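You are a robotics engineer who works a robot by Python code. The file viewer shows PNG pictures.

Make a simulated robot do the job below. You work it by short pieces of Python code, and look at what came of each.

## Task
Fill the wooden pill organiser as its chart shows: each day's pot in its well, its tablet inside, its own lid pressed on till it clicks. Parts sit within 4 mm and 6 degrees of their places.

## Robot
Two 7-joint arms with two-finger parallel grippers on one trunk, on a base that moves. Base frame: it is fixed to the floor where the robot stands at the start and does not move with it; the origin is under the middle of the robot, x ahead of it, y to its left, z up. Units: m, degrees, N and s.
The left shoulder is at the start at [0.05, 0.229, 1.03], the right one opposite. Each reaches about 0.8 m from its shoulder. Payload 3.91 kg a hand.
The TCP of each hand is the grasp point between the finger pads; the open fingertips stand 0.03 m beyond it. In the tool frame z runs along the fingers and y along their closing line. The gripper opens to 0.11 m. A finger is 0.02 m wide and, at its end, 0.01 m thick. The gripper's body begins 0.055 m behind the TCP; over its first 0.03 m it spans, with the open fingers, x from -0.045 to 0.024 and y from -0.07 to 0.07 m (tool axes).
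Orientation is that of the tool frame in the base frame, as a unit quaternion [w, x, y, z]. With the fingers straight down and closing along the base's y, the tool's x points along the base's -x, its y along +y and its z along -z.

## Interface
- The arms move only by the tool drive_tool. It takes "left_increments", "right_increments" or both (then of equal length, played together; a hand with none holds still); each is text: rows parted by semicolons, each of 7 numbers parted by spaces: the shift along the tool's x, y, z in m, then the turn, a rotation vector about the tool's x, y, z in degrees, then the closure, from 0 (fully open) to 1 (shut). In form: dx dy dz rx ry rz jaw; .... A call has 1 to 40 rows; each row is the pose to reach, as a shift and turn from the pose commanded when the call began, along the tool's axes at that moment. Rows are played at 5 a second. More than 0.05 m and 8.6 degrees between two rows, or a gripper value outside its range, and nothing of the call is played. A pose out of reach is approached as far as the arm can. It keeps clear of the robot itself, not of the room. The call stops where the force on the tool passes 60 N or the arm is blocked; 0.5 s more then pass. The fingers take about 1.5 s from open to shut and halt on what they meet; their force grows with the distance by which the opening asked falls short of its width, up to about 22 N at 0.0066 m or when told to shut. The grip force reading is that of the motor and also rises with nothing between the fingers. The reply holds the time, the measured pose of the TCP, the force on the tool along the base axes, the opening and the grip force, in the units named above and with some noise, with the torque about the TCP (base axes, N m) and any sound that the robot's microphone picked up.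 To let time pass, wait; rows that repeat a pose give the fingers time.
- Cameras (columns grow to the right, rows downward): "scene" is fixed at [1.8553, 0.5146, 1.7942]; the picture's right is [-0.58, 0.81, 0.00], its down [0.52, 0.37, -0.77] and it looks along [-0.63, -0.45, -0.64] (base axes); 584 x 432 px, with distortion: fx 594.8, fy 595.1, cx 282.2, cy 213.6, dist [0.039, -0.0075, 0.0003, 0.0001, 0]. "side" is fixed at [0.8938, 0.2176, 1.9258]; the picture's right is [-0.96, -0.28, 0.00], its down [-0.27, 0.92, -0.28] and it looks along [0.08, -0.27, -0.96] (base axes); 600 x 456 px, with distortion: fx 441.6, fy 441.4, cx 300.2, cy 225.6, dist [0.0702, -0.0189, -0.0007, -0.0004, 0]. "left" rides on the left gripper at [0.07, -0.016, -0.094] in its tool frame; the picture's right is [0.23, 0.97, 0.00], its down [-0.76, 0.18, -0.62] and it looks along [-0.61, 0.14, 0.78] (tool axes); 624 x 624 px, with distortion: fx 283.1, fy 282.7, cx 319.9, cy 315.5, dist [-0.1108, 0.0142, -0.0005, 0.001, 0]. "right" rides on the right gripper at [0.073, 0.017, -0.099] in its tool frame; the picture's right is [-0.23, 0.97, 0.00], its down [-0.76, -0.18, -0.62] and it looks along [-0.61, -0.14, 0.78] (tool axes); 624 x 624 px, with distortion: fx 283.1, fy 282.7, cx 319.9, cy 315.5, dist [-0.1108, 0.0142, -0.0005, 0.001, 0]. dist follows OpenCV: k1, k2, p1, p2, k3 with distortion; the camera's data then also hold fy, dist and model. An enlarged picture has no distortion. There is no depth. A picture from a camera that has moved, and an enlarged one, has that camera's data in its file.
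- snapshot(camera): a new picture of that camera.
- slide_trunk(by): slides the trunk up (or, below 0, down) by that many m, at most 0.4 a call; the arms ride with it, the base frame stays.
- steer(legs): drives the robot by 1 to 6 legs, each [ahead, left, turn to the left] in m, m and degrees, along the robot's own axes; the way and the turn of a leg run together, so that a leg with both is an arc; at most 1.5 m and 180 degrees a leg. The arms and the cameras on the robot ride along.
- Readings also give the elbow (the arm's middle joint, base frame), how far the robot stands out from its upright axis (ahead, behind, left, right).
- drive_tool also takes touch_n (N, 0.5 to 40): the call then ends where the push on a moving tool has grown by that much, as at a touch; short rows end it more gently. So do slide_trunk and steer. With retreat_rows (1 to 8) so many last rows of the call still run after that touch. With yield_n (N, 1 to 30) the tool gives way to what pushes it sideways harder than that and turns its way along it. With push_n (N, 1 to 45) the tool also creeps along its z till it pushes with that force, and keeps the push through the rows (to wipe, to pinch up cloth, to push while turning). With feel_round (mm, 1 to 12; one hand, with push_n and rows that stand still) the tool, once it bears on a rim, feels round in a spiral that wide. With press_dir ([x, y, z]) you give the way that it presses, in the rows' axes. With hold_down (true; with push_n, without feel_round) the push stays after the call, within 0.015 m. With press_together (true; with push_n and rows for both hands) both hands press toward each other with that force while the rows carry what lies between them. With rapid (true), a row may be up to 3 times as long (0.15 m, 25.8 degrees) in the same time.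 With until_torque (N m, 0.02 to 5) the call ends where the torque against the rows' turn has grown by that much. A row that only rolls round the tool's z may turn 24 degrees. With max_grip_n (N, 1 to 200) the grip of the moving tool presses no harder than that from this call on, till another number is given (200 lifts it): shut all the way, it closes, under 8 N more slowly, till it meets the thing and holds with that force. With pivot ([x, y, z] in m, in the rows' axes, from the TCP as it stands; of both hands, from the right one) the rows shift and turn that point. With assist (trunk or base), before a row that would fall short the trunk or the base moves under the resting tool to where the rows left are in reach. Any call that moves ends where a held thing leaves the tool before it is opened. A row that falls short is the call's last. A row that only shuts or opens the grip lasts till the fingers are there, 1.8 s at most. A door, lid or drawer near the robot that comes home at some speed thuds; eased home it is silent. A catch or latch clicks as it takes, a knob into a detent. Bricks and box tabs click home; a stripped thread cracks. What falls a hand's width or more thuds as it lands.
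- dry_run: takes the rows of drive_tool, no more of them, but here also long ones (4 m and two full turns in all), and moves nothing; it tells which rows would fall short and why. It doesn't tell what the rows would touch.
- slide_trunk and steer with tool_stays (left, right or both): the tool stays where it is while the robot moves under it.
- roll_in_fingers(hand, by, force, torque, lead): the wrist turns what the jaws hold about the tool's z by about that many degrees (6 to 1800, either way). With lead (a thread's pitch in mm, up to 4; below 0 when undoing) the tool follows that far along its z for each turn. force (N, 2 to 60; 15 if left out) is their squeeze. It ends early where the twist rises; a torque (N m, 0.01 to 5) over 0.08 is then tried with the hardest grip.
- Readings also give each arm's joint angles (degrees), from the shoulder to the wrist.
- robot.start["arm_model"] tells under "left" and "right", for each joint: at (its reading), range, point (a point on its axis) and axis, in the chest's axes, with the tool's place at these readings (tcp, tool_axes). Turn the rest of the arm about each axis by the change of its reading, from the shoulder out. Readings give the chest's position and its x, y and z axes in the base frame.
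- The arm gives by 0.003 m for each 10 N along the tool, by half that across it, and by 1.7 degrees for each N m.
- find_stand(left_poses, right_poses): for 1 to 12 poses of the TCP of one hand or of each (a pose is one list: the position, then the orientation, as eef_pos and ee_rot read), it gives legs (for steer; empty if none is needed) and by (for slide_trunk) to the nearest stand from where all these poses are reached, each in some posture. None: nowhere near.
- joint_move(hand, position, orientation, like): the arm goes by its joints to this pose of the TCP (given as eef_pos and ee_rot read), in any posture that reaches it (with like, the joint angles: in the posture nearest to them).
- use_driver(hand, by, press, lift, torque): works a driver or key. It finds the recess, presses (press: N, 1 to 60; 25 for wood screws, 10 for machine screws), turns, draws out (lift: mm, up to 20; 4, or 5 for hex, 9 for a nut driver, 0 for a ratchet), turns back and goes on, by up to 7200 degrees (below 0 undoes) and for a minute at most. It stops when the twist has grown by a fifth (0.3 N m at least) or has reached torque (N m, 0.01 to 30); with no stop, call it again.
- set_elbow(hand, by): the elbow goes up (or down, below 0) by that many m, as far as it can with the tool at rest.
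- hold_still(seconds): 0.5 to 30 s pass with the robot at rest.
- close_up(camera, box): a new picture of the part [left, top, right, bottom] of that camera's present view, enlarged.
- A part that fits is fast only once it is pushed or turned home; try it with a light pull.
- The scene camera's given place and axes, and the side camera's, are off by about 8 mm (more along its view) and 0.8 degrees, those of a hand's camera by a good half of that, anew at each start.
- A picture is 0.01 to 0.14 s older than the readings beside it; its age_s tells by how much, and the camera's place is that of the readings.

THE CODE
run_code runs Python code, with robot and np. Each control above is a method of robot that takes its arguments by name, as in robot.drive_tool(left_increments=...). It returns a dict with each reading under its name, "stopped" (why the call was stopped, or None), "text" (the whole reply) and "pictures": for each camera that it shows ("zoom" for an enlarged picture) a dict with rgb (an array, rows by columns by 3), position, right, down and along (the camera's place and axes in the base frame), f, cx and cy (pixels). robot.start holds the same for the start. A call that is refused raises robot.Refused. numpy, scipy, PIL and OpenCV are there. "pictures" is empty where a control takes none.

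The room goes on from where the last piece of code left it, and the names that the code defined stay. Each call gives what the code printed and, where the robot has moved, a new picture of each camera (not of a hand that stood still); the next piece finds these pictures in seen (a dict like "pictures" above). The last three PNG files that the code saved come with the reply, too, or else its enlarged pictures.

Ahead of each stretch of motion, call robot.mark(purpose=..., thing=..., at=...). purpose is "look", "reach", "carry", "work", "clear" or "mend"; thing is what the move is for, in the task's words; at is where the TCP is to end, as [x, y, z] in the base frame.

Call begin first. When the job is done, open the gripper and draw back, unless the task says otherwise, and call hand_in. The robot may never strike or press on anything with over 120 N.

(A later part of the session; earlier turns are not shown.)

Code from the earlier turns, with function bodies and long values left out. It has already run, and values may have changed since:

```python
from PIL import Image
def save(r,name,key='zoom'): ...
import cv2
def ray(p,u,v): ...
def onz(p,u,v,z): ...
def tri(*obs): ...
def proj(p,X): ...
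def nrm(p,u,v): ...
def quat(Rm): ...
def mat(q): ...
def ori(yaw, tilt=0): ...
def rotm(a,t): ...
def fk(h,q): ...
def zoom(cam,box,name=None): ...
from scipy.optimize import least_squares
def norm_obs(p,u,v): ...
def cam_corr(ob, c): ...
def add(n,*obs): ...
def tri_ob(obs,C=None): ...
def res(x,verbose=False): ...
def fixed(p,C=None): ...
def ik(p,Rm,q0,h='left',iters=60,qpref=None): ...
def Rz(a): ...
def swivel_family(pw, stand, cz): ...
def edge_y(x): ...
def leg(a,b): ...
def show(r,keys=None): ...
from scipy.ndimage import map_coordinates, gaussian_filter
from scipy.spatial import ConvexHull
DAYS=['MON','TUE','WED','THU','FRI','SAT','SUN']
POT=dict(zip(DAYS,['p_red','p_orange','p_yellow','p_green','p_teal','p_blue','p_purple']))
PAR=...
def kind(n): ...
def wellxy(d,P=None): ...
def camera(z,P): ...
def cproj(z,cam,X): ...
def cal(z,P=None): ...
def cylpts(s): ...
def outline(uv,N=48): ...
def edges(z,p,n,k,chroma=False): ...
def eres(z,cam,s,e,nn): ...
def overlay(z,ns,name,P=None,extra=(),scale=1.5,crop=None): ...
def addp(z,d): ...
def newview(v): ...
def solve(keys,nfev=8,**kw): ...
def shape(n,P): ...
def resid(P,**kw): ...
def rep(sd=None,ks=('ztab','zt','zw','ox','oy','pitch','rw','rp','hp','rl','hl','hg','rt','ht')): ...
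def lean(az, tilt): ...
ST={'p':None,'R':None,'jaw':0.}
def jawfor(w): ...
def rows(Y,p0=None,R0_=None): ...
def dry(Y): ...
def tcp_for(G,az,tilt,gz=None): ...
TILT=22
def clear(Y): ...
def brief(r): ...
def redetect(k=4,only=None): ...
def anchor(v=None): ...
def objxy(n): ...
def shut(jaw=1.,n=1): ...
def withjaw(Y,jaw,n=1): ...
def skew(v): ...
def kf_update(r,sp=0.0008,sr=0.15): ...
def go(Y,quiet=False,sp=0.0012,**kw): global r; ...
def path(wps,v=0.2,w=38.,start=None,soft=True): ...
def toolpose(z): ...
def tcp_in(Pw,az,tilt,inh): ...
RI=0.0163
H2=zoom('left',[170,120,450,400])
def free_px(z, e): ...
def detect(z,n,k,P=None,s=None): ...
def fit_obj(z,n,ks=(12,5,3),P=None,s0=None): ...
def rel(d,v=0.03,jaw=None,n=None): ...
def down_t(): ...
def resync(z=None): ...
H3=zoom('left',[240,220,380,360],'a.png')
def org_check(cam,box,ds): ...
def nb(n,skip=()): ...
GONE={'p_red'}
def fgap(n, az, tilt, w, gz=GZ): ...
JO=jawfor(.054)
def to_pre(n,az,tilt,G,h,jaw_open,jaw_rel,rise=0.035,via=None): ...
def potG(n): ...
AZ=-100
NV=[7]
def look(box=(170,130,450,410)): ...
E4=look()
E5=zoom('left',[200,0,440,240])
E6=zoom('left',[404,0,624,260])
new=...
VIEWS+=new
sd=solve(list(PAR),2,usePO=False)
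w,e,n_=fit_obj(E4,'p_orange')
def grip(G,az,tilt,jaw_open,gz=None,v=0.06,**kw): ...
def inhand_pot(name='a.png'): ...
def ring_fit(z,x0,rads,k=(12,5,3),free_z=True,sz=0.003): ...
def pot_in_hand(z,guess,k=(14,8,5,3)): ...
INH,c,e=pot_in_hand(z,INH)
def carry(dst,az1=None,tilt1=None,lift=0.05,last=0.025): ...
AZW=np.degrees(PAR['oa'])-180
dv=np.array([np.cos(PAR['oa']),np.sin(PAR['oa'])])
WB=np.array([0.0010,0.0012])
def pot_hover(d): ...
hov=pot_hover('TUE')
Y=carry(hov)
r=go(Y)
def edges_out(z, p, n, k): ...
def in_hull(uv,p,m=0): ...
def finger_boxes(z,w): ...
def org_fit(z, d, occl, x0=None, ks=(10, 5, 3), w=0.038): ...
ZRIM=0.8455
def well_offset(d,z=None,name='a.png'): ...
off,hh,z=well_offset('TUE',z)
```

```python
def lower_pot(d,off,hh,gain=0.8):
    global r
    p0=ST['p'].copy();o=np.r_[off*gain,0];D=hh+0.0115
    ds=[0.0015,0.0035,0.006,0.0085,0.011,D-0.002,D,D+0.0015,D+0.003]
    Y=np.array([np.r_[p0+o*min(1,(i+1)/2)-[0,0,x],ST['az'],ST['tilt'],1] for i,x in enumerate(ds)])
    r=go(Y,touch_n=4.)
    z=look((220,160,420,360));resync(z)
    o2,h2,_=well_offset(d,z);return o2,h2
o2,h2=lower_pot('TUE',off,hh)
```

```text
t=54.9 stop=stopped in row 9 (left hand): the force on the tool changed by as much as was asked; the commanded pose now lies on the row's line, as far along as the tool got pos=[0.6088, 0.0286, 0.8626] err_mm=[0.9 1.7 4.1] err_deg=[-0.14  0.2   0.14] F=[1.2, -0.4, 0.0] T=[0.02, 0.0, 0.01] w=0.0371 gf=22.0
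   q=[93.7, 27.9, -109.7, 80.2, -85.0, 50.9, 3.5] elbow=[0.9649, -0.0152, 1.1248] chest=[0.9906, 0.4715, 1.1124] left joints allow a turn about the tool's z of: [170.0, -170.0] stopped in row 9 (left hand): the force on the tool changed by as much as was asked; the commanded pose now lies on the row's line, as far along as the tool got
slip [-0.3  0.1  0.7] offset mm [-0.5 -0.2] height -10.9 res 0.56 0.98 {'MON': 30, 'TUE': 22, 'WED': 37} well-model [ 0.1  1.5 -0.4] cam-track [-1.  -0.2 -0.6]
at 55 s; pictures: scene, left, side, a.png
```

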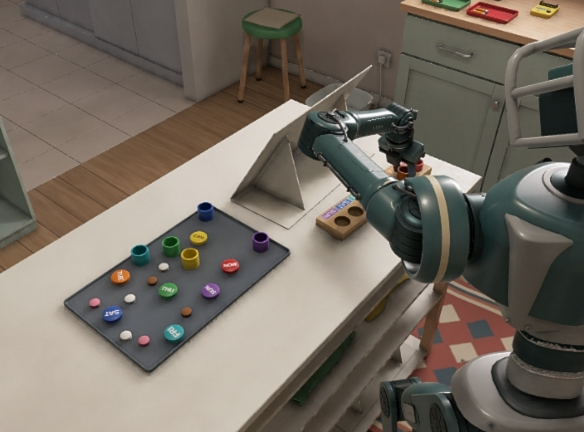

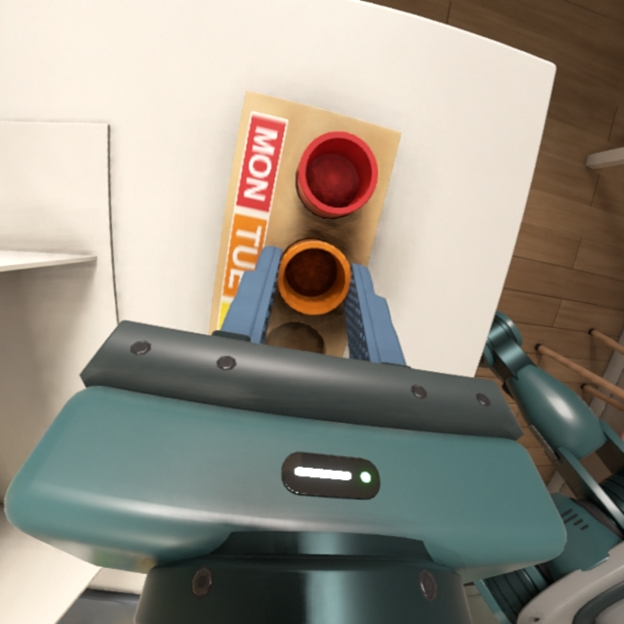

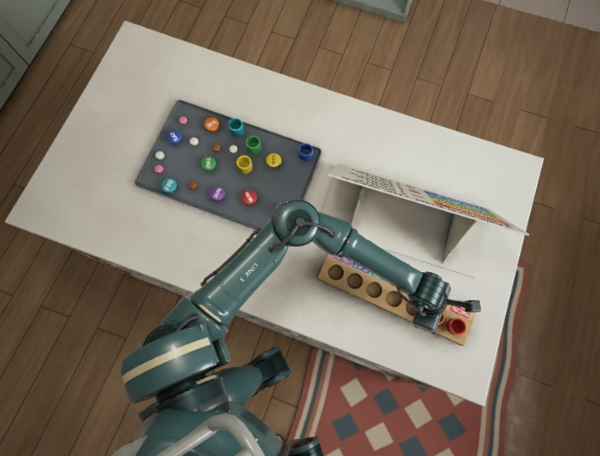

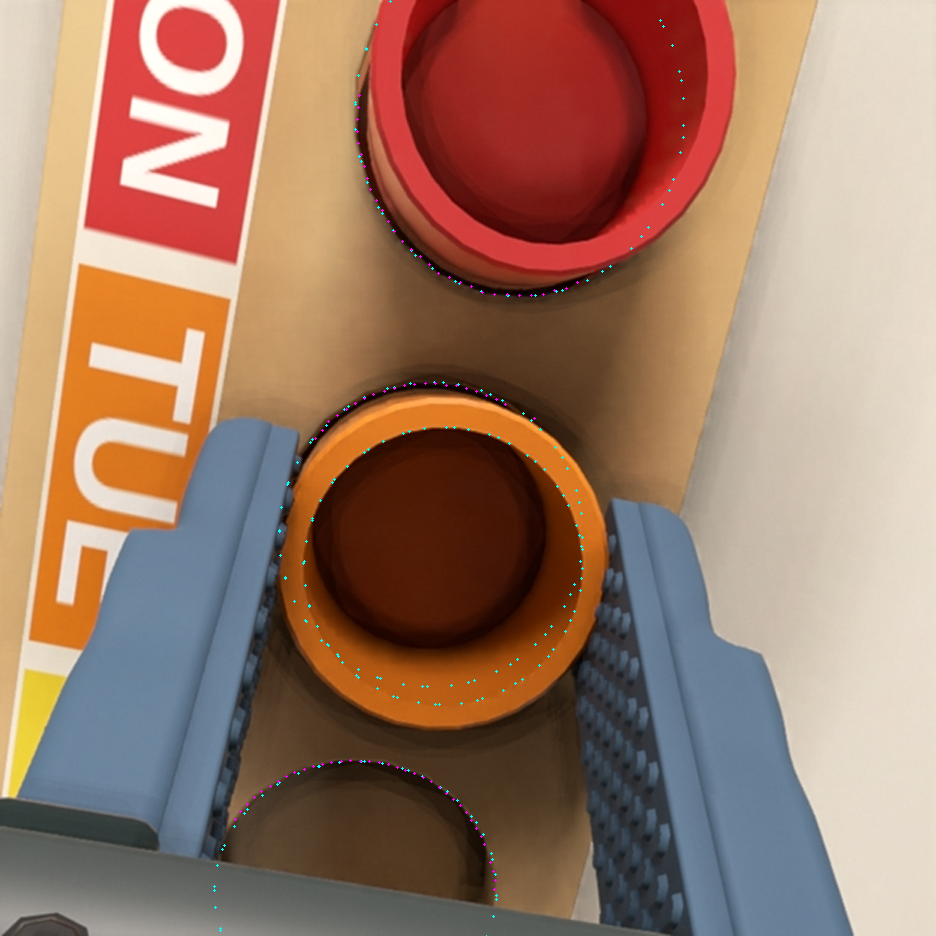

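```python
FULL=dict(zip(DAYS,['Monday','Tuesday','Wednesday','Thursday','Friday','Saturday','Sunday']))
GONE.add('p_orange')
def fl(p): return [round(float(x),4) for x in p]
def local_fix(z,n,k=(14,6,3)):
    # where the part is, in the frame in which I track the commanded pose
    w,e,n_=fit_obj(z,n,k);tp,_=toolpose(z)
    print(n,'seen-model',np.round((w-objxy(n))*1000,1),'res',round(e,2),n_,'cam-track',np.round((tp-ST['p'])*1000,1))
    return w,e,n_
def kf_cam(z,sp=0.001):
    tp,Rt=toolpose(z);kf_update({'left_eef_pos':tp,'left_ee_rot':quat(Rt)},sp,0.15)
def fetch_pot(d,az,prev,tilt=TILT):
    global r,INH
    n=POT[d];G=potG(n)
    Y=to_pre(n,az,tilt,G,0.035,JO,JO);t=dry(Y);print(len(Y),round(clear(Y),3),t,fgap(n,az,tilt,.054));assert t=='every row is in reach'
    robot.mark(purpose='clear',thing=prev,at=fl(ST['p']+[0,0,.035]))
    r=go(Y[:1],quiet=True)
    robot.mark(purpose='reach',thing=FULL[d]+"'s pot",at=fl(tcp_for(G,az,tilt)))
    r=go(Y[1:]);assert not r['stopped']
    z=look();kf_cam(z);w,e,n_=local_fix(z,n);assert np.linalg.norm(w-objxy(n))<0.005 and e<1
    G[:2]=(w+objxy(n))/2
    r=grip(G,az,tilt,JO);assert 0.035<r['left_grip_width']<0.04
    z=look((240,220,380,360));kf_cam(z);INH,c,e=pot_in_hand(z,np.array([.002,.0003,.0177]));print('in hand',INH,e)
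    overlay(z,[],'b.png',extra=[(c[0],c[1],RI,c[2],c[2]),(c[0],c[1],PAR['rp'],c[2]-PAR['hp'],c[2]),(c[0],c[1],RI,c[2]-.0295,c[2]-.0295)],scale=1)
    GONE.add(n)
def bring_pot(d):
    global r
    hov=pot_hover(d);Y=carry(hov);t=dry(Y);print(len(Y),round(clear(Y),3),t);assert t=='every row is in reach'
    robot.mark(purpose='carry',thing=FULL[d]+"'s pot",at=fl(hov-[0,0,0.017]))
    r=go(Y);assert not r['stopped']
    off,hh,z=well_offset(d);kf_cam(z);return off,hh
fetch_pot('WED',-92,"Tuesday's pot")
off,hh=bring_pot('WED')
```

```text
24 0.067 every row is in reach (0.0154, 'white2')
t=60.3 stop=None pos=[1.1696, -0.2164, 0.8862] err_mm=[-1.4  0.3 -1.2] err_deg=[ 0.16 -0.07 -0.05] F=[0.2, -0.5, -0.1] T=[-0.01, -0.03, -0.01] w=0.0543 gf=0.0
   q=[112.4, 111.1, -112.8, 100.5, -112.1, 73.0, 41.2] elbow=[1.3537, 0.0926, 1.0694] chest=[0.9907, 0.4724, 1.1112] left joints allow a turn about the tool's z of: [210.0, -150.0]
p_yellow seen-model [-0.9  0.4] res 0.5 46 cam-track [-1.   0.1  0.3]
t=62.3 stop=None pos=[1.1705, -0.217, 0.8532] err_mm=[-0.  -0.5  0.8] err_deg=[ 0.14 -0.06  0.03] F=[-0.2, 0.0, 0.9] T=[0.0, 0.01, -0.02] w=0.0368 gf=21.8
   q=[113.7, 111.0, -120.5, 98.9, -114.1, 66.6, 42.5] elbow=[1.3516, 0.0922, 1.0672] chest=[0.9894, 0.472, 1.114] left joints allow a turn about the tool's z of: [220.0, -150.0]
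in hand [0.0014 0.0002 0.0157] 0.5287485889801999
26 0.062 every row is in reach
t=67.7 stop=None pos=[0.656, 0.0195, 0.8758] err_mm=[-1.1 -1.  -0.6] err_deg=[-0.13  0.09  0.25] F=[0.3, 0.4, 0.8] T=[0.0, -0.03, 0.0] w=0.0368 gf=21.8
   q=[97.7, 37.0, -111.9, 91.3, -86.1, 50.9, 5.3] elbow=[1.0115, -0.0308, 1.1412] chest=[0.9895, 0.4724, 1.1123] left joints allow a turn about the tool's z of: [170.0, -180.0]
slip [-0.6  0.1  1.1] offset mm [1.37 1.87] height 7.4 res 0.75 0.53 {'TUE': 25, 'THU': 43} well-model [ 1.   1.8 -3.7] cam-track [-1.2 -0.9 -0.9]
at 68 s; pictures: scene, left, side, b.png, a.png
```

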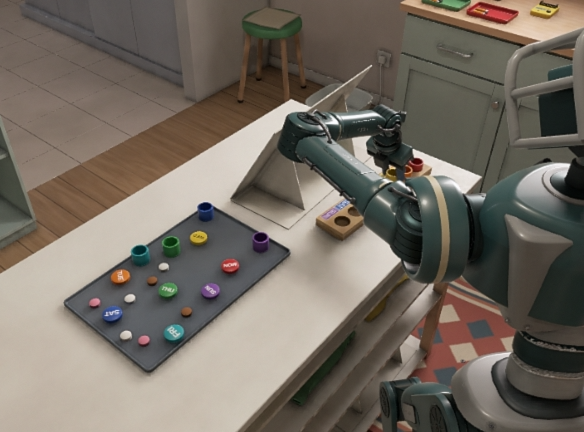

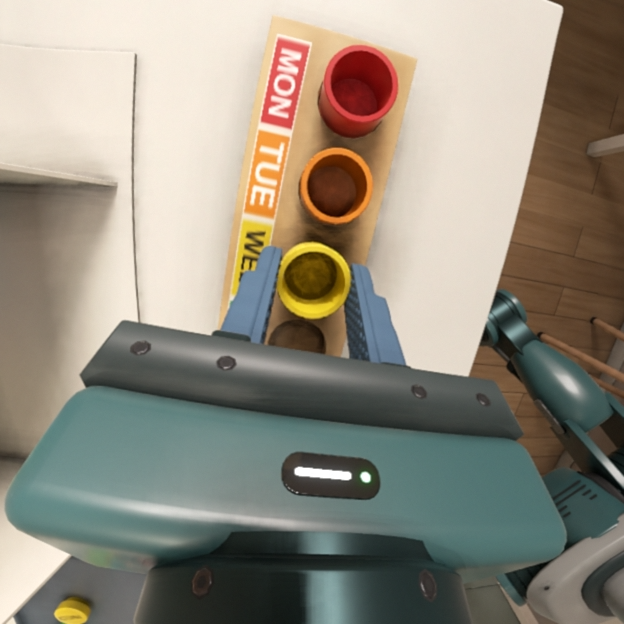

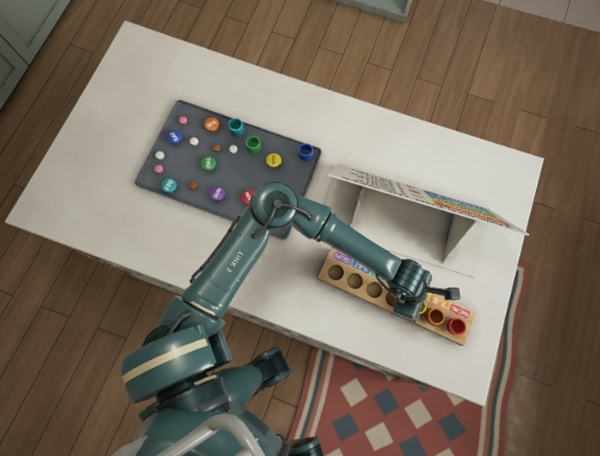

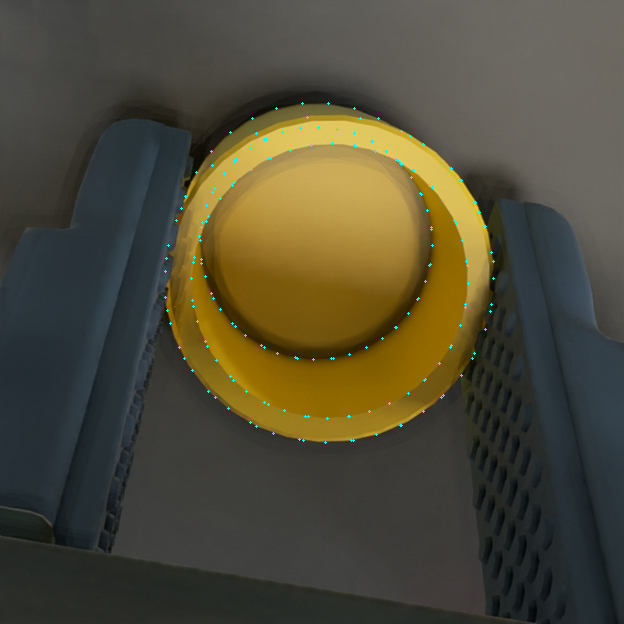

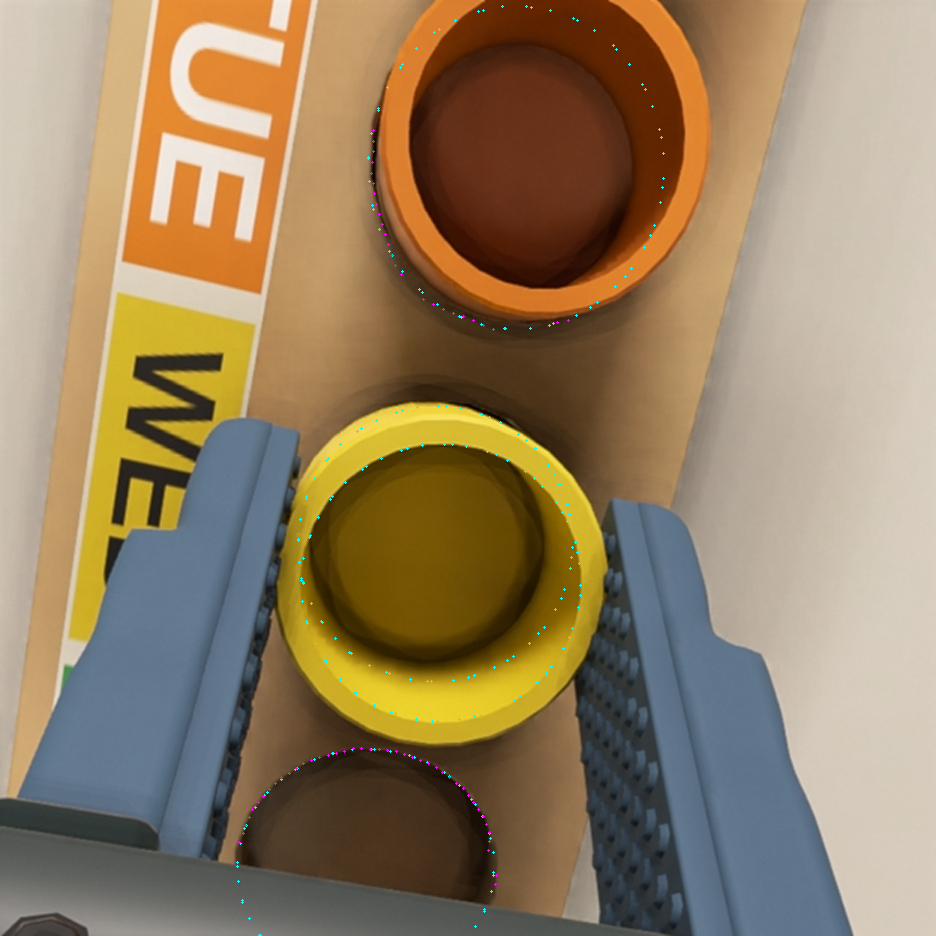

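```python
z=look((220,160,420,360));nv=np.array([-dv[1],dv[0]])
INH2,c,e=pot_in_hand(z,INH,k=(5,3,3))
for dz in (-.003,-.002,-.001,0,.001):
    zw=PAR['zw']+dz
    w,e2,n_=fit_obj(z,'w_THU',(10,5,3),s0=(*(wellxy('THU')+WB),PAR['rw'],zw,zw));m=w-dv*PAR['pitch']
    q=np.array([onz(cal(z),u/1.5,v/1.5,zw)[:2]-m for u,v in[(122,263),(260,292),(117,293),(255,323),(68,639),(63,664),(768,160),(690,420),(490,409)]])
    print(dz,np.round((m-c[:2])*1000,2),'along',np.round(q[:6]@dv*1000,1),'across',np.round(q[:8]@nv*1000,1),'sliver r',round(np.linalg.norm(q[8])*1000,2))
```

```text
-0.003 [1.09 1.76] along [-28.6 -29.  -24.6 -24.9  24.3  28.1] across [-49.4 -30.9 -49.5 -30.8 -49.6 -49.9  33.5  32.2] sliver r 21.0
-0.002 [0.8  1.74] along [-28.3 -28.7 -24.4 -24.6  24.3  28.1] across [-49.2 -30.7 -49.3 -30.7 -49.4 -49.6  33.3  32. ] sliver r 20.73
-0.001 [0.51 1.72] along [-28.  -28.4 -24.1 -24.3  24.3  28.1] across [-48.9 -30.6 -49.1 -30.5 -49.2 -49.4  33.1  31.8] sliver r 20.46
0 [0.22 1.71] along [-27.7 -28.1 -23.8 -24.   24.3  28.1] across [-48.7 -30.5 -48.8 -30.4 -48.9 -49.1  32.8  31.6] sliver r 20.19
0.001 [-0.08  1.65] along [-27.4 -27.8 -23.5 -23.8  24.3  28.1] across [-48.4 -30.3 -48.5 -30.2 -48.7 -48.9  32.7  31.4] sliver r 19.93
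at 68 s; pictures: 111_zoom.png
```

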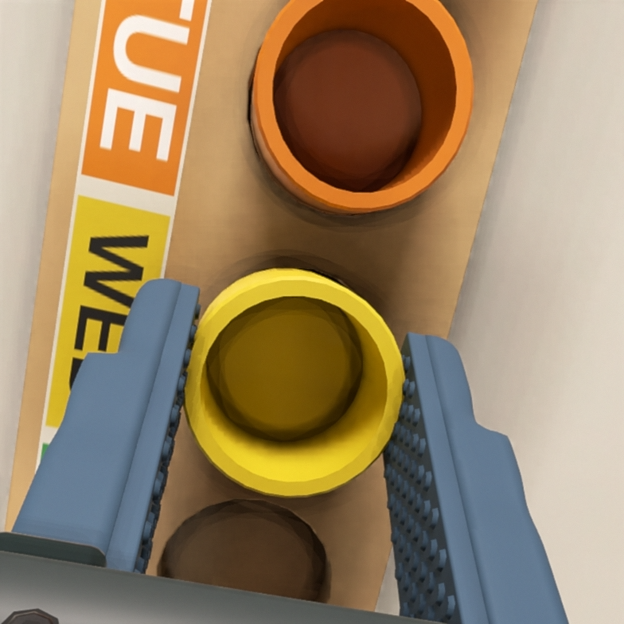

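```python
LA,LB0,LB1,EB=0.0241,-0.0488,-0.0305,0.0323
def org_fit(z,d,occl,x0=None,ks=(10,5,3),w=0.038,wells=True):
    cam=camera(z,PAR);i=DAYS.index(d);x=np.array(x0 if x0 is not None else np.r_[wellxy(d)+WB,PAR['zw']]);z0=x[2]
    hulls=[cproj(z,cam,cylpts(s)) for s in occl]+finger_boxes(z,w)
    def vis(p):
        m=free_px(z,p)
        for h in hulls: m&=~in_hull(h,p,2.5)
        return m
    AB=[];TG=[]
    for j in range(max(0,i-2),min(7,i+2)):
        a0=PAR['pitch']*(j-i)
        for sg in(-1,1):
            for b in np.linspace(LB0+.002,LB1-.002,10): AB.append((a0+sg*LA,b));TG.append((0,1))
        for a in np.linspace(-LA+.003,LA-.003,8):
            for b in (LB0,LB1,EB): AB.append((a0+a,b));TG.append((1,0))
    AB=np.array(AB);TG=np.array(TG,float);Bm=np.array([dv,nv])
    W3=lambda y,ab: np.c_[y[:2]+ab@Bm,np.full(len(ab),y[2])]
    for k in ks:
        E=[]
        for j in (range(i,min(7,i+2)) if wells else []):
            cj=x[:2]+dv*PAR['pitch']*(j-i);p,nn=outline(cproj(z,cam,cylpts((*cj,PAR['rw'],x[2],x[2]))),70);m=vis(p)
            if m.sum()>2:
                e,n2=edges_out(z,p[m],nn[m],k)
                if len(e): E.append((j,e,n2))
        p=cproj(z,cam,W3(x,AB));t=cproj(z,cam,W3(x,AB+TG*1e-4))-p;t/=np.linalg.norm(t,axis=1)[:,None];nn=np.c_[t[:,1],-t[:,0]]
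        idx=[];le=[]
        for q in np.where(vis(p))[0]:
            e,_=edges(z,p[q:q+1],nn[q:q+1],k,chroma=True)
            if len(e): idx.append(q);le.append(e[0])
        le=np.array(le);ln=nn[idx];lab=AB[idx]
        f=lambda y: np.concatenate([eres(z,cam,(*(y[:2]+dv*PAR['pitch']*(j-i)),PAR['rw'],y[2],y[2]),e,n2) for j,e,n2 in E]+[((cproj(z,cam,W3(y,lab))-le)*ln).sum(1),[(y[2]-z0)/.0007]])
        s=least_squares(f,x,loss='cauchy',f_scale=max(1,k/4),x_scale=1e-3,diff_step=1e-5);x=s.x
    return x,float(np.median(np.abs(s.fun))),dict({DAYS[j]:len(e) for j,e,_ in E},lab=len(le)),E+[(0,le,ln)]
off,hh,z=well_offset('WED',z,'b.png')
assert np.linalg.norm(off-[.00035,.0017])<0.0006
def lower_pot(d,off,hh,gain=0.8,bias=(-0.0005,0)):
    global r
    p0=ST['p'].copy();o=np.r_[off*gain+bias,0];D=hh+0.011
    ds=[0.001,0.0025,0.005,0.008,0.011,D-0.002,D,D+0.0015,D+0.003,D+0.004]
    Y=np.array([np.r_[p0+o*min(1,(i+1)/2)-[0,0,x],ST['az'],ST['tilt'],1] for i,x in enumerate(ds)])
    r=go(Y,touch_n=4.)
    z=look((220,160,420,360));resync(z)
    o2,h2,_=well_offset(d,z);return o2,h2
o2,h2=lower_pot('WED',off,hh)
```

```text
slip [-0.6  0.1  1.1] offset mm [0.35 1.66] height 3.9 res 0.76 0.3 {'WED': 7, 'THU': 33, 'lab': 50} well-model [ 0.   1.6 -0.2] cam-track [-0.9 -0.6 -0.7]
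t=70.3 stop=stopped in row 10 (left hand): the force on the tool changed by as much as was asked; the commanded pose now lies on the row's line, as far along as the tool got pos=[0.6566, 0.0204, 0.8609] err_mm=[ 0.3 -0.8  3.7] err_deg=[-0.13  0.09  0.25] F=[0.0, 0.0, 0.5] T=[0.0, 0.01, 0.01] w=0.0368 gf=21.6
   q=[96.1, 36.5, -112.4, 91.1, -87.7, 49.4, 6.2] elbow=[1.0095, -0.0328, 1.1318] chest=[0.9895, 0.4725, 1.1123] left joints allow a turn about the tool's z of: [170.0, -180.0] stopped in row 10 (left hand): the force on the tool changed by as much as was asked; the commanded pose now lies on the row's line, as far along as the tool got
slip [-0.5  0.1  0.9] offset mm [ 0.31 -0.98] height -11.3 res 0.61 0.28 {'WED': 5, 'THU': 26, 'lab': 49} well-model [0.6 0.2 1.9] cam-track [-0.2  0.   0.6]
at 70 s; pictures: scene, left, side, b.png, a.png
```

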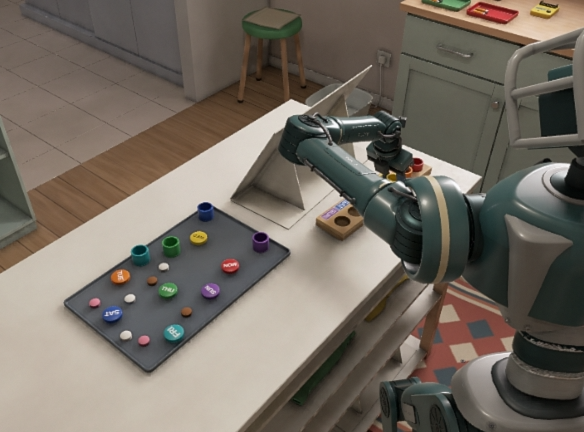

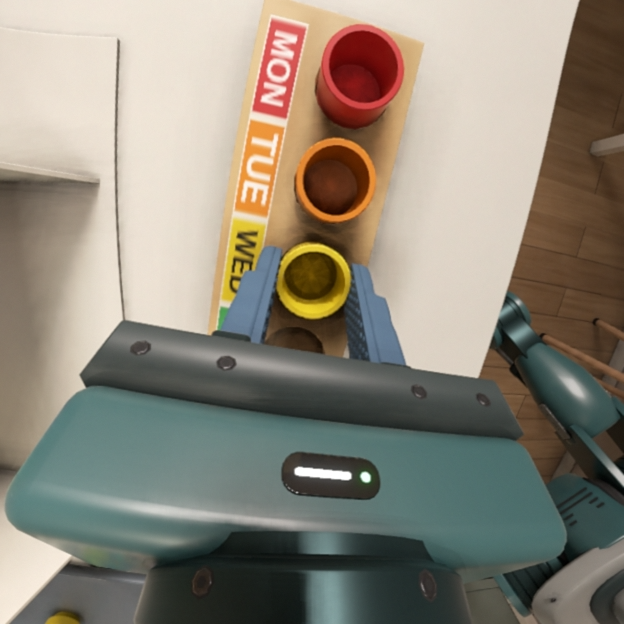

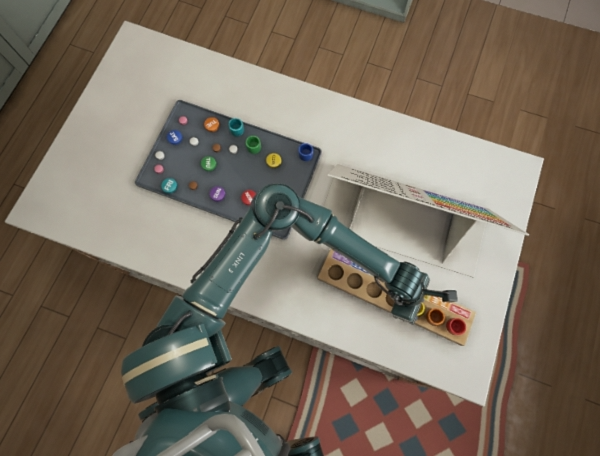

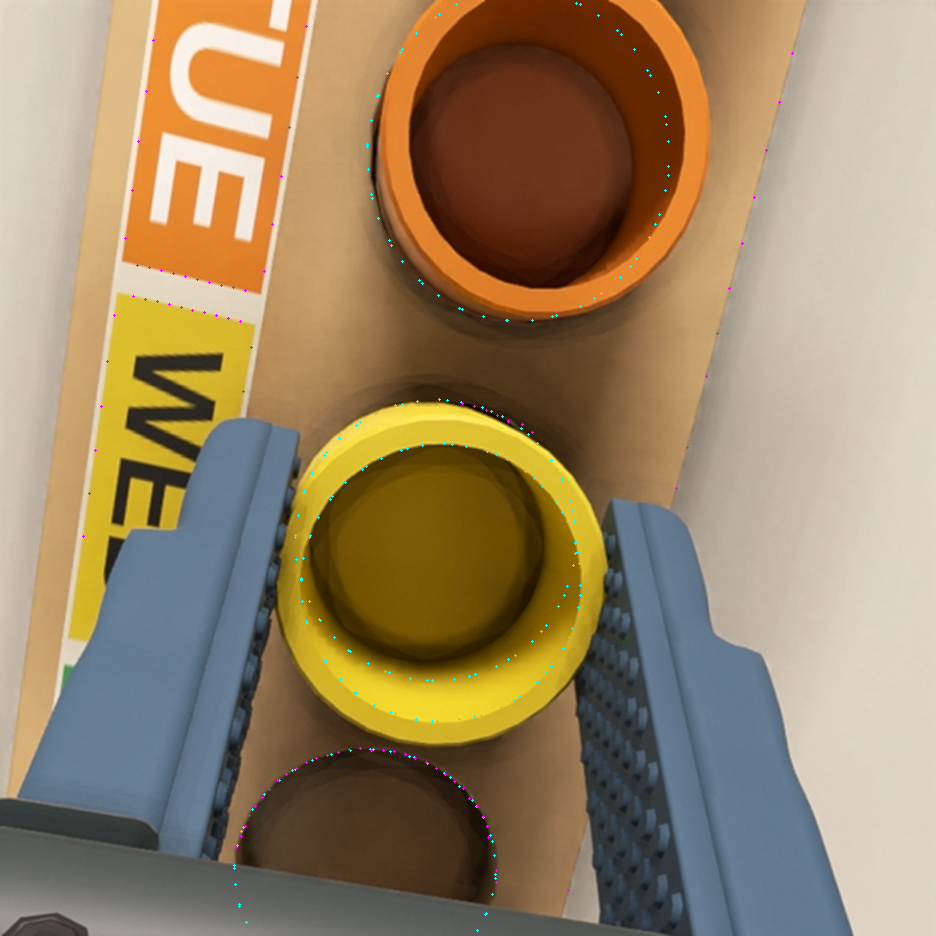

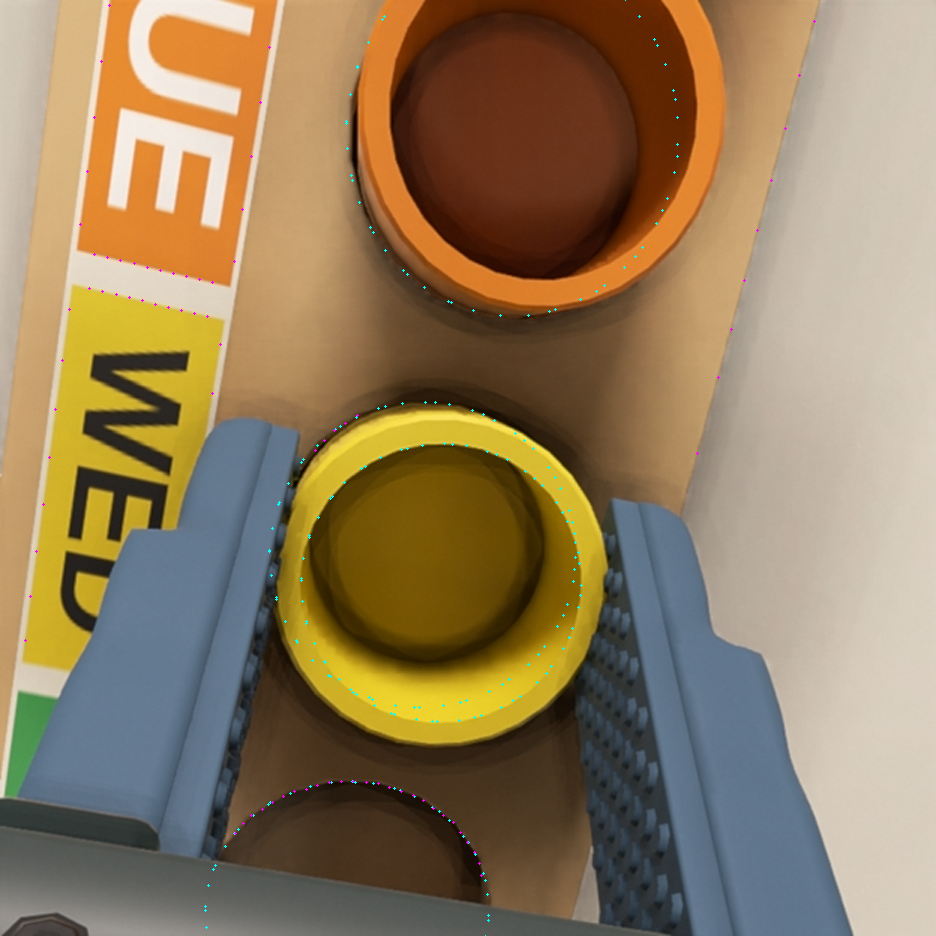

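```python
WB=np.array([0.0005,0.0011])
fetch_pot('THU',-112,"Wednesday's pot")
off,hh=bring_pot('THU')
if np.linalg.norm(off)<0.003 and 0.002<hh<0.009:
    o2,h2=lower_pot('THU',off,hh,gain=0.6,bias=(-0.0003,0))
```

```text
24 0.063 every row is in reach (0.01, 'p_teal')
t=76.0 stop=None pos=[1.1703, -0.282, 0.8853] err_mm=[ 0.8 -1.3 -2.1] err_deg=[ 0.46 -0.26  0.2 ] F=[0.4, 0.1, -0.6] T=[0.0, -0.04, 0.0] w=0.0538 gf=0.1
   q=[113.5, 101.8, -116.2, 79.9, -97.0, 64.6, 8.2] elbow=[1.3246, 0.0542, 1.0862] chest=[0.9895, 0.4724, 1.1118] left joints allow a turn about the tool's z of: [180.0, -160.0]
p_green seen-model [-0.5 -0.7] res 0.25 47 cam-track [ 0.2  0.  -0.4]
t=78.0 stop=None pos=[1.1687, -0.2796, 0.8531] err_mm=[-0.6  1.5  0.7] err_deg=[-0.31  0.2   0.05] F=[0.5, -0.2, 0.8] T=[-0.02, 0.0, -0.01] w=0.038 gf=21.7
   q=[110.6, 101.2, -120.6, 79.8, -95.8, 57.0, 9.4] elbow=[1.3241, 0.0525, 1.087] chest=[0.9895, 0.4725, 1.1118] left joints allow a turn about the tool's z of: [180.0, -160.0]
in hand [0.0025 0.0002 0.0182] 0.4154938943512434
26 0.059 every row is in reach
t=83.6 stop=None pos=[0.7098, 0.0139, 0.8757] err_mm=[-0.2  1.1 -2.6] err_deg=[ 0.03  0.08 -0.13] F=[0.0, 0.4, -0.2] T=[-0.01, 0.0, -0.02] w=0.038 gf=22.5
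   q=[100.4, 46.2, -114.9, 101.4, -88.6, 49.7, 6.1] elbow=[1.0615, -0.0413, 1.1489] chest=[0.9908, 0.472, 1.115] left joints allow a turn about the tool's z of: [170.0, -170.0]
slip [-0.1  0.   0.3] offset mm [ 1.34 -1.05] height 4.5 res 0.55 0.35 {'THU': 4, 'FRI': 29, 'lab': 53} well-model [0.6 1.2 0.9] cam-track [-1.2  0.8  0.1]
t=85.3 stop=stopped in row 6 (left hand): the force on the tool changed by as much as was asked; the commanded pose now lies on the row's line, as far along as the tool got pos=[0.7105, 0.0105, 0.871] err_mm=[ 0.1 -2.1 12.6] err_deg=[-0.06  0.08  0.01] F=[0.5, -0.1, 0.1] T=[0.02, -0.04, 0.01] w=0.038 gf=21.9
   q=[99.4, 46.3, -115.0, 101.1, -89.2, 49.1, 5.8] elbow=[1.0605, -0.0416, 1.1455] chest=[0.9908, 0.4721, 1.1149] left joints allow a turn about the tool's z of: [170.0, -160.0] stopped in row 6 (left hand): the force on the tool changed by as much as was asked; the commanded pose now lies on the row's line, as far along as the tool got
slip [-0.2  0.1  0.5] offset mm [0.37 0.45] height -3.5 res 0.65 0.4 {'THU': 2, 'FRI': 30, 'lab': 51} well-model [1.5 0.5 1.3] cam-track [ 0.1  0.6 -0.2]
at 85 s; pictures: scene, left, side, b.png, a.png
```

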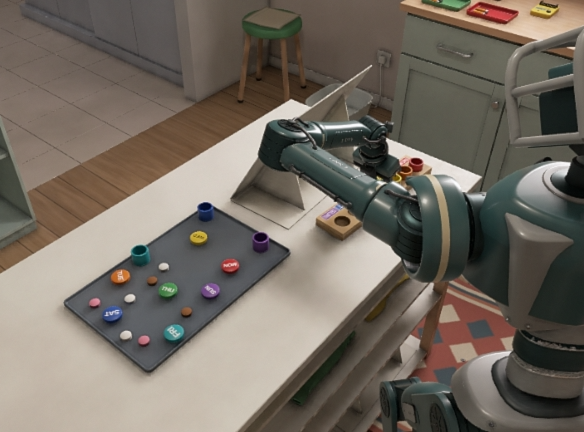

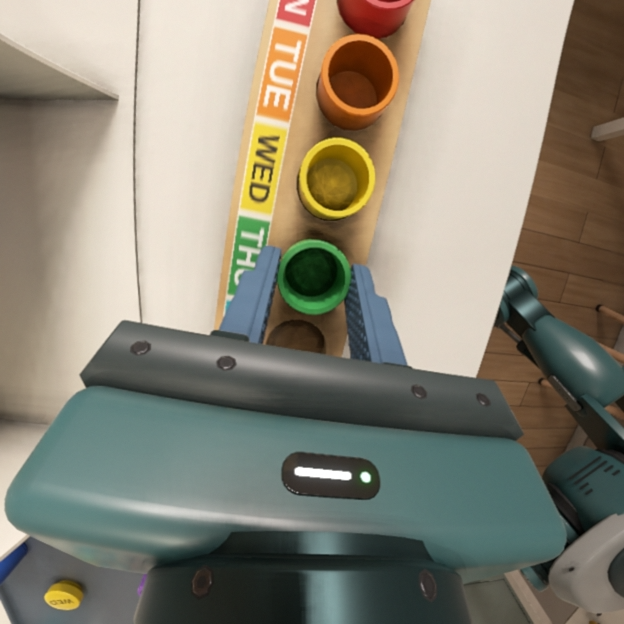

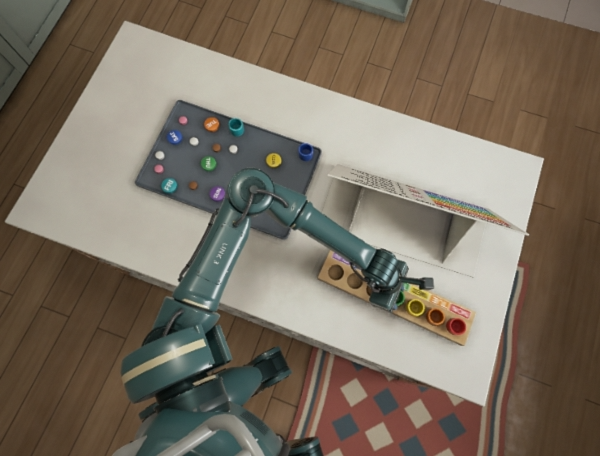

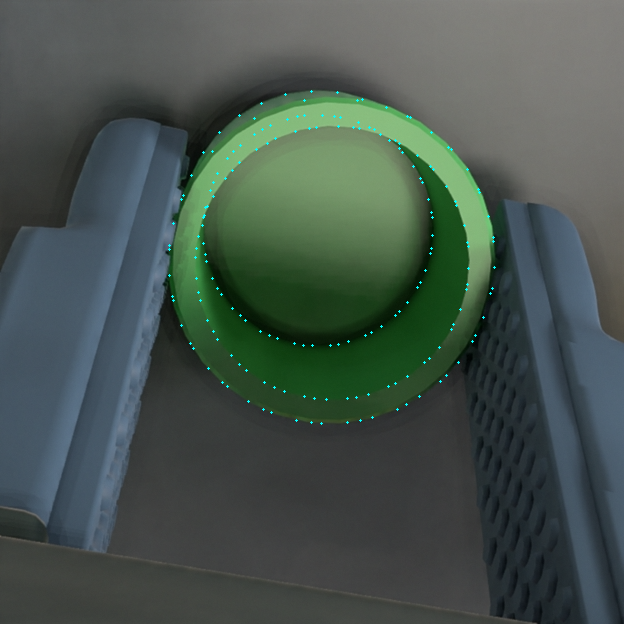

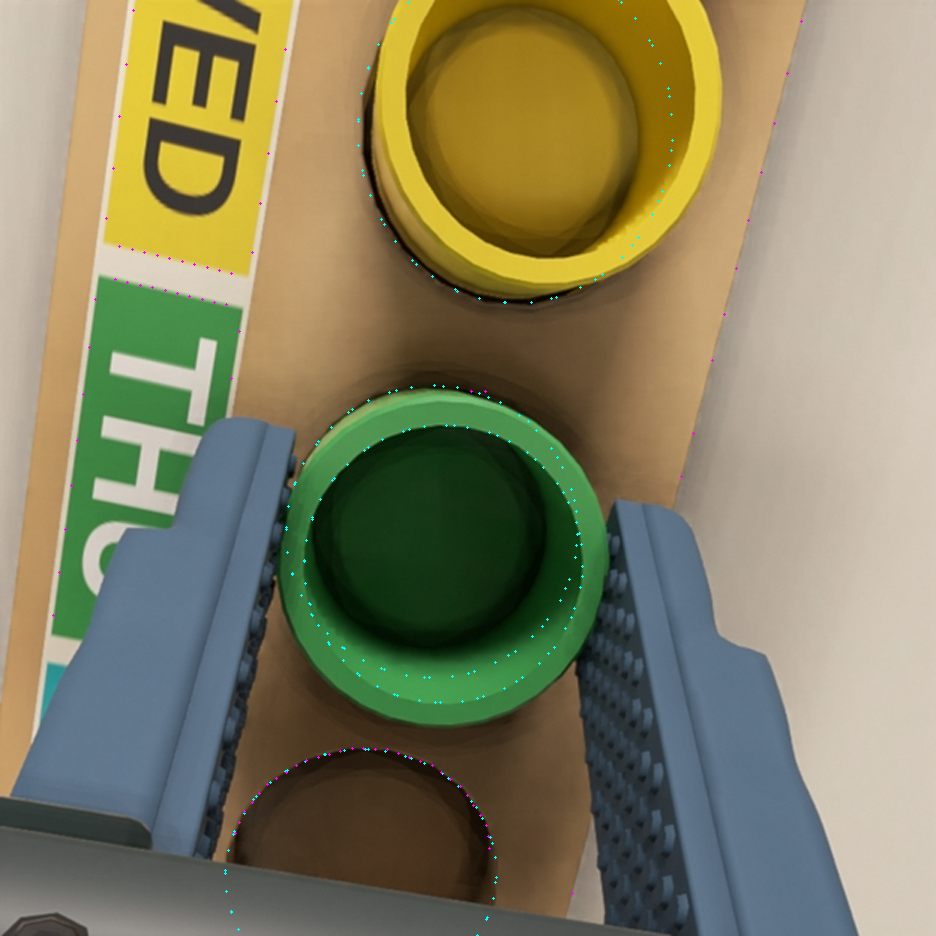

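```python
def feel_in(push=8,rad=2,jaw=1):
    global r
    r=robot.drive_tool(left_increments=f'0 0 0 0 0 0 {jaw}; 0 0 0 0 0 0 {jaw}',push_n=push,feel_round=rad,press_dir=down_t());brief(r)
    ST['R']=mat(r['left_ee_rot'])
def retry_pot(d,o2,h2):
    global r
    p0=ST['p'].copy();o=np.r_[(o2+[0,.0003])*0.65,0];D=h2+0.011
    Y=np.array([np.r_[p0+o-[0,0,x],ST['az'],ST['tilt'],1] for x in (0,0.0015,0.004,D-0.001,D+0.001,D+0.003,D+0.004)])
    r=go(Y,touch_n=4.);z=look((220,160,420,360));resync(z);o2,h2,_=well_offset(d,z)
    if h2>-0.009:
        feel_in();z=look((220,160,420,360));resync(z);o2,h2,_=well_offset(d,z)
    return o2,h2
o2,h2=retry_pot('THU',o2,h2)
```

```text
t=87.2 stop=stopped in row 7 (left hand): the force on the tool changed by as much as was asked; the commanded pose now lies on the row's line, as far along as the tool got pos=[0.7103, 0.0125, 0.8631] err_mm=[-0.5  0.9  3.8] err_deg=[-0.08  0.09 -0.11] F=[-0.7, -0.4, 1.7] T=[0.01, 0.02, -0.02] w=0.038 gf=22.1
   q=[98.5, 46.1, -115.2, 101.0, -90.2, 48.3, 6.2] elbow=[1.0614, -0.0423, 1.1398] chest=[0.9908, 0.4721, 1.1149] left joints allow a turn about the tool's z of: [170.0, -160.0] stopped in row 7 (left hand): the force on the tool changed by as much as was asked; the commanded pose now lies on the row's line, as far along as the tool got
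slip [-0.2  0.1  0.5] offset mm [-0.05 -0.09] height -11.1 res 0.62 0.46 {'THU': 11, 'FRI': 29, 'lab': 48} well-model [0.6 0.3 0.8] cam-track [-0.1 -0.3 -0.3]
at 87 s; pictures: scene, left, side, a.png
```

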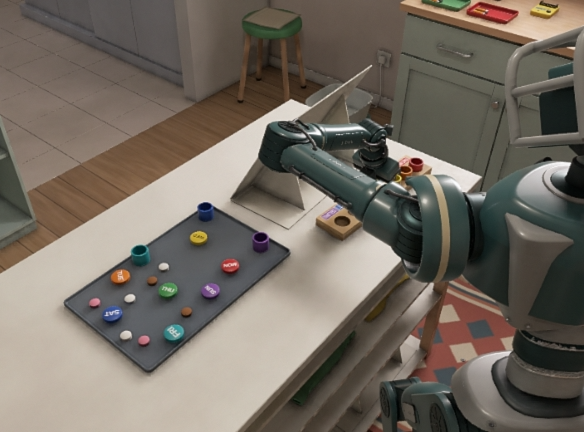

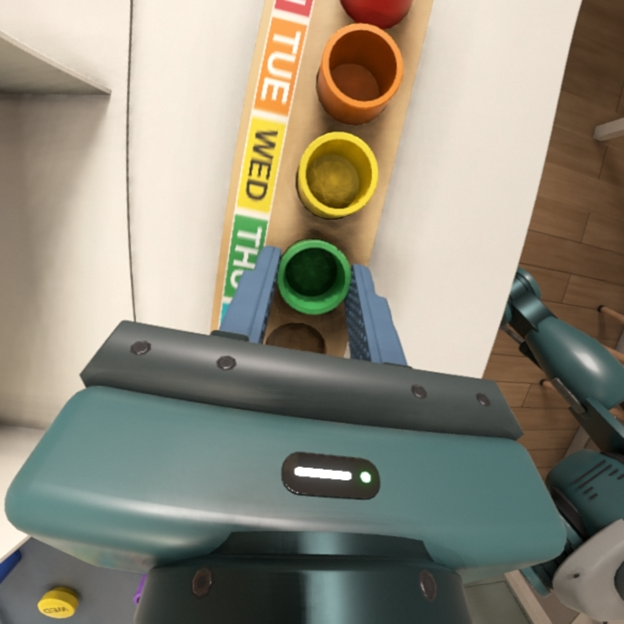

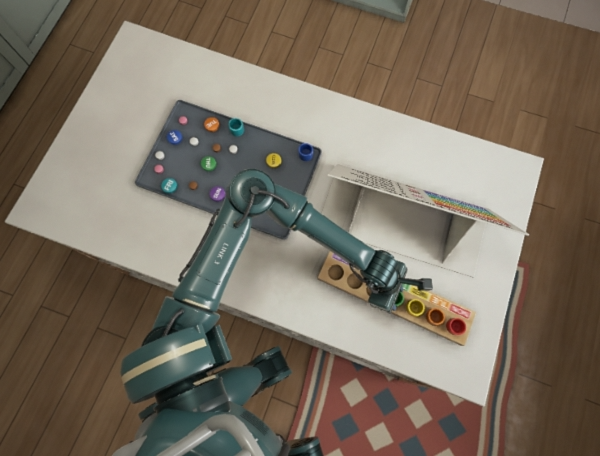

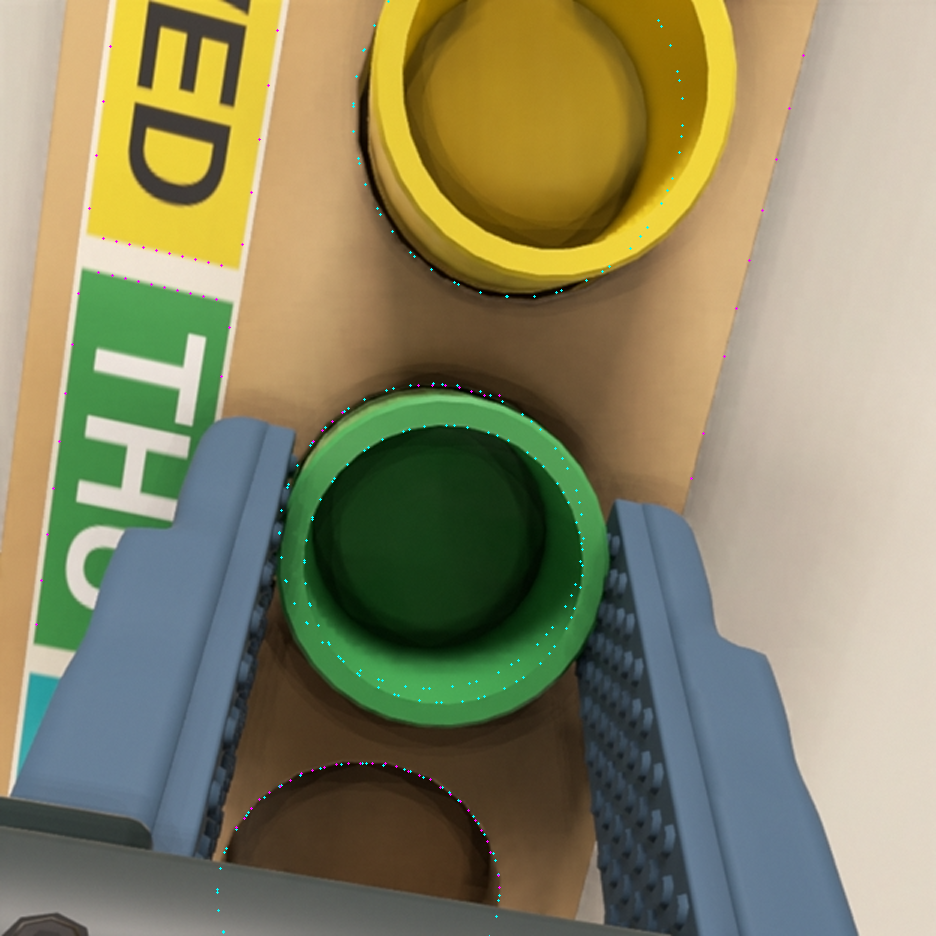

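```python
WB=np.array([0.0007,0.0011])
def do_pot(d,az,prev):
    fetch_pot(d,az,prev)
    off,hh=bring_pot(d)
    assert np.linalg.norm(off)<0.0035 and 0.002<hh<0.009
    o2,h2=lower_pot(d,off+[0,.0003],hh,gain=0.65,bias=(-0.0001,0))
    if h2>-0.009 and np.linalg.norm(o2)<0.0025: o2,h2=retry_pot(d,o2,h2)
    return o2,h2
print([(az,fgap('p_teal',az,TILT,.054)) for az in(-80,-95,-110,-120)])
o2,h2=do_pot('FRI',-110,"Thursday's pot")
```

```text
[(-80, (0.013, 'TUE')), (-95, (0.0116, 'TUE')), (-110, (0.0124, 'TUE')), (-120, (0.0161, 'TUE'))]
25 0.066 every row is in reach (0.0124, 'TUE')
t=93.1 stop=None pos=[1.2328, -0.3155, 0.8882] err_mm=[1.5 2.3 0.8] err_deg=[ 0.23 -0.04 -0.07] F=[-0.6, 0.4, 0.5] T=[-0.01, 0.0, 0.0] w=0.0543 gf=0.1
   q=[112.4, 98.8, -116.6, 63.1, -89.0, 62.8, -5.2] elbow=[1.3176, 0.0441, 1.0937] chest=[0.9907, 0.4717, 1.1132] left joints allow a turn about the tool's z of: [160.0, -170.0]
p_teal seen-model [-1.2  0.3] res 0.7 48 cam-track [0.3 0.3 1.2]
t=95.2 stop=None pos=[1.2303, -0.3173, 0.8527] err_mm=[-0.4  0.4  0.3] err_deg=[ 0.23 -0.04 -0.07] F=[-0.9, 0.4, -0.2] T=[0.02, 0.01, -0.01] w=0.0379 gf=22.1
   q=[108.8, 96.4, -122.9, 60.9, -82.4, 54.9, -6.4] elbow=[1.3072, 0.0352, 1.0961] chest=[0.9907, 0.4717, 1.1132] left joints allow a turn about the tool's z of: [160.0, -180.0]
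in hand [0.0021 0.0003 0.0161] 0.48903295642800515
25 0.062 every row is in reach
t=100.6 stop=None pos=[0.7602, 0.0052, 0.8748] err_mm=[-0.5 -0.3 -1.7] err_deg=[-0.12 -0.14 -0.22] F=[-0.2, 0.5, 0.5] T=[-0.06, -0.03, 0.03] w=0.0379 gf=22.2
   q=[99.9, 56.3, -114.0, 109.4, -92.0, 51.6, 4.5] elbow=[1.1165, -0.0431, 1.1388] chest=[0.9907, 0.4718, 1.1137] left joints allow a turn about the tool's z of: [170.0, -160.0]
slip [-0.3  0.1  0.8] offset mm [ 0.27 -0.49] height 3.3 res 0.59 0.38 {'FRI': 11, 'SAT': 29, 'lab': 53} well-model [ 0.1 -0.3  0.8] cam-track [-0.9 -1.  -0.6]
t=103.3 stop=stopped in row 10 (left hand): the force on the tool changed by as much as was asked; the commanded pose now lies on the row's line, as far along as the tool got pos=[0.7619, 0.0068, 0.8607] err_mm=[1.3 1.5 3.1] err_deg=[-0.12 -0.14 -0.22] F=[0.4, 0.0, 0.3] T=[-0.02, 0.04, -0.02] w=0.0379 gf=22.4
   q=[98.0, 56.1, -114.4, 109.0, -93.7, 50.0, 4.9] elbow=[1.1161, -0.0458, 1.13] chest=[0.9907, 0.4718, 1.1137] left joints allow a turn about the tool's z of: [170.0, -160.0] stopped in row 10 (left hand): the force on the tool changed by as much as was asked; the commanded pose now lies on the row's line, as far along as the tool got
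slip [-0.3  0.1  0.6] offset mm [-0.8  -0.58] height -11.4 res 0.65 0.53 {'FRI': 18, 'SAT': 27, 'lab': 48} well-model [1.7 0.5 1.7] cam-track [ 0.3 -0.7  0.4]
at 103 s; pictures: scene, left, side, b.png, a.png
```

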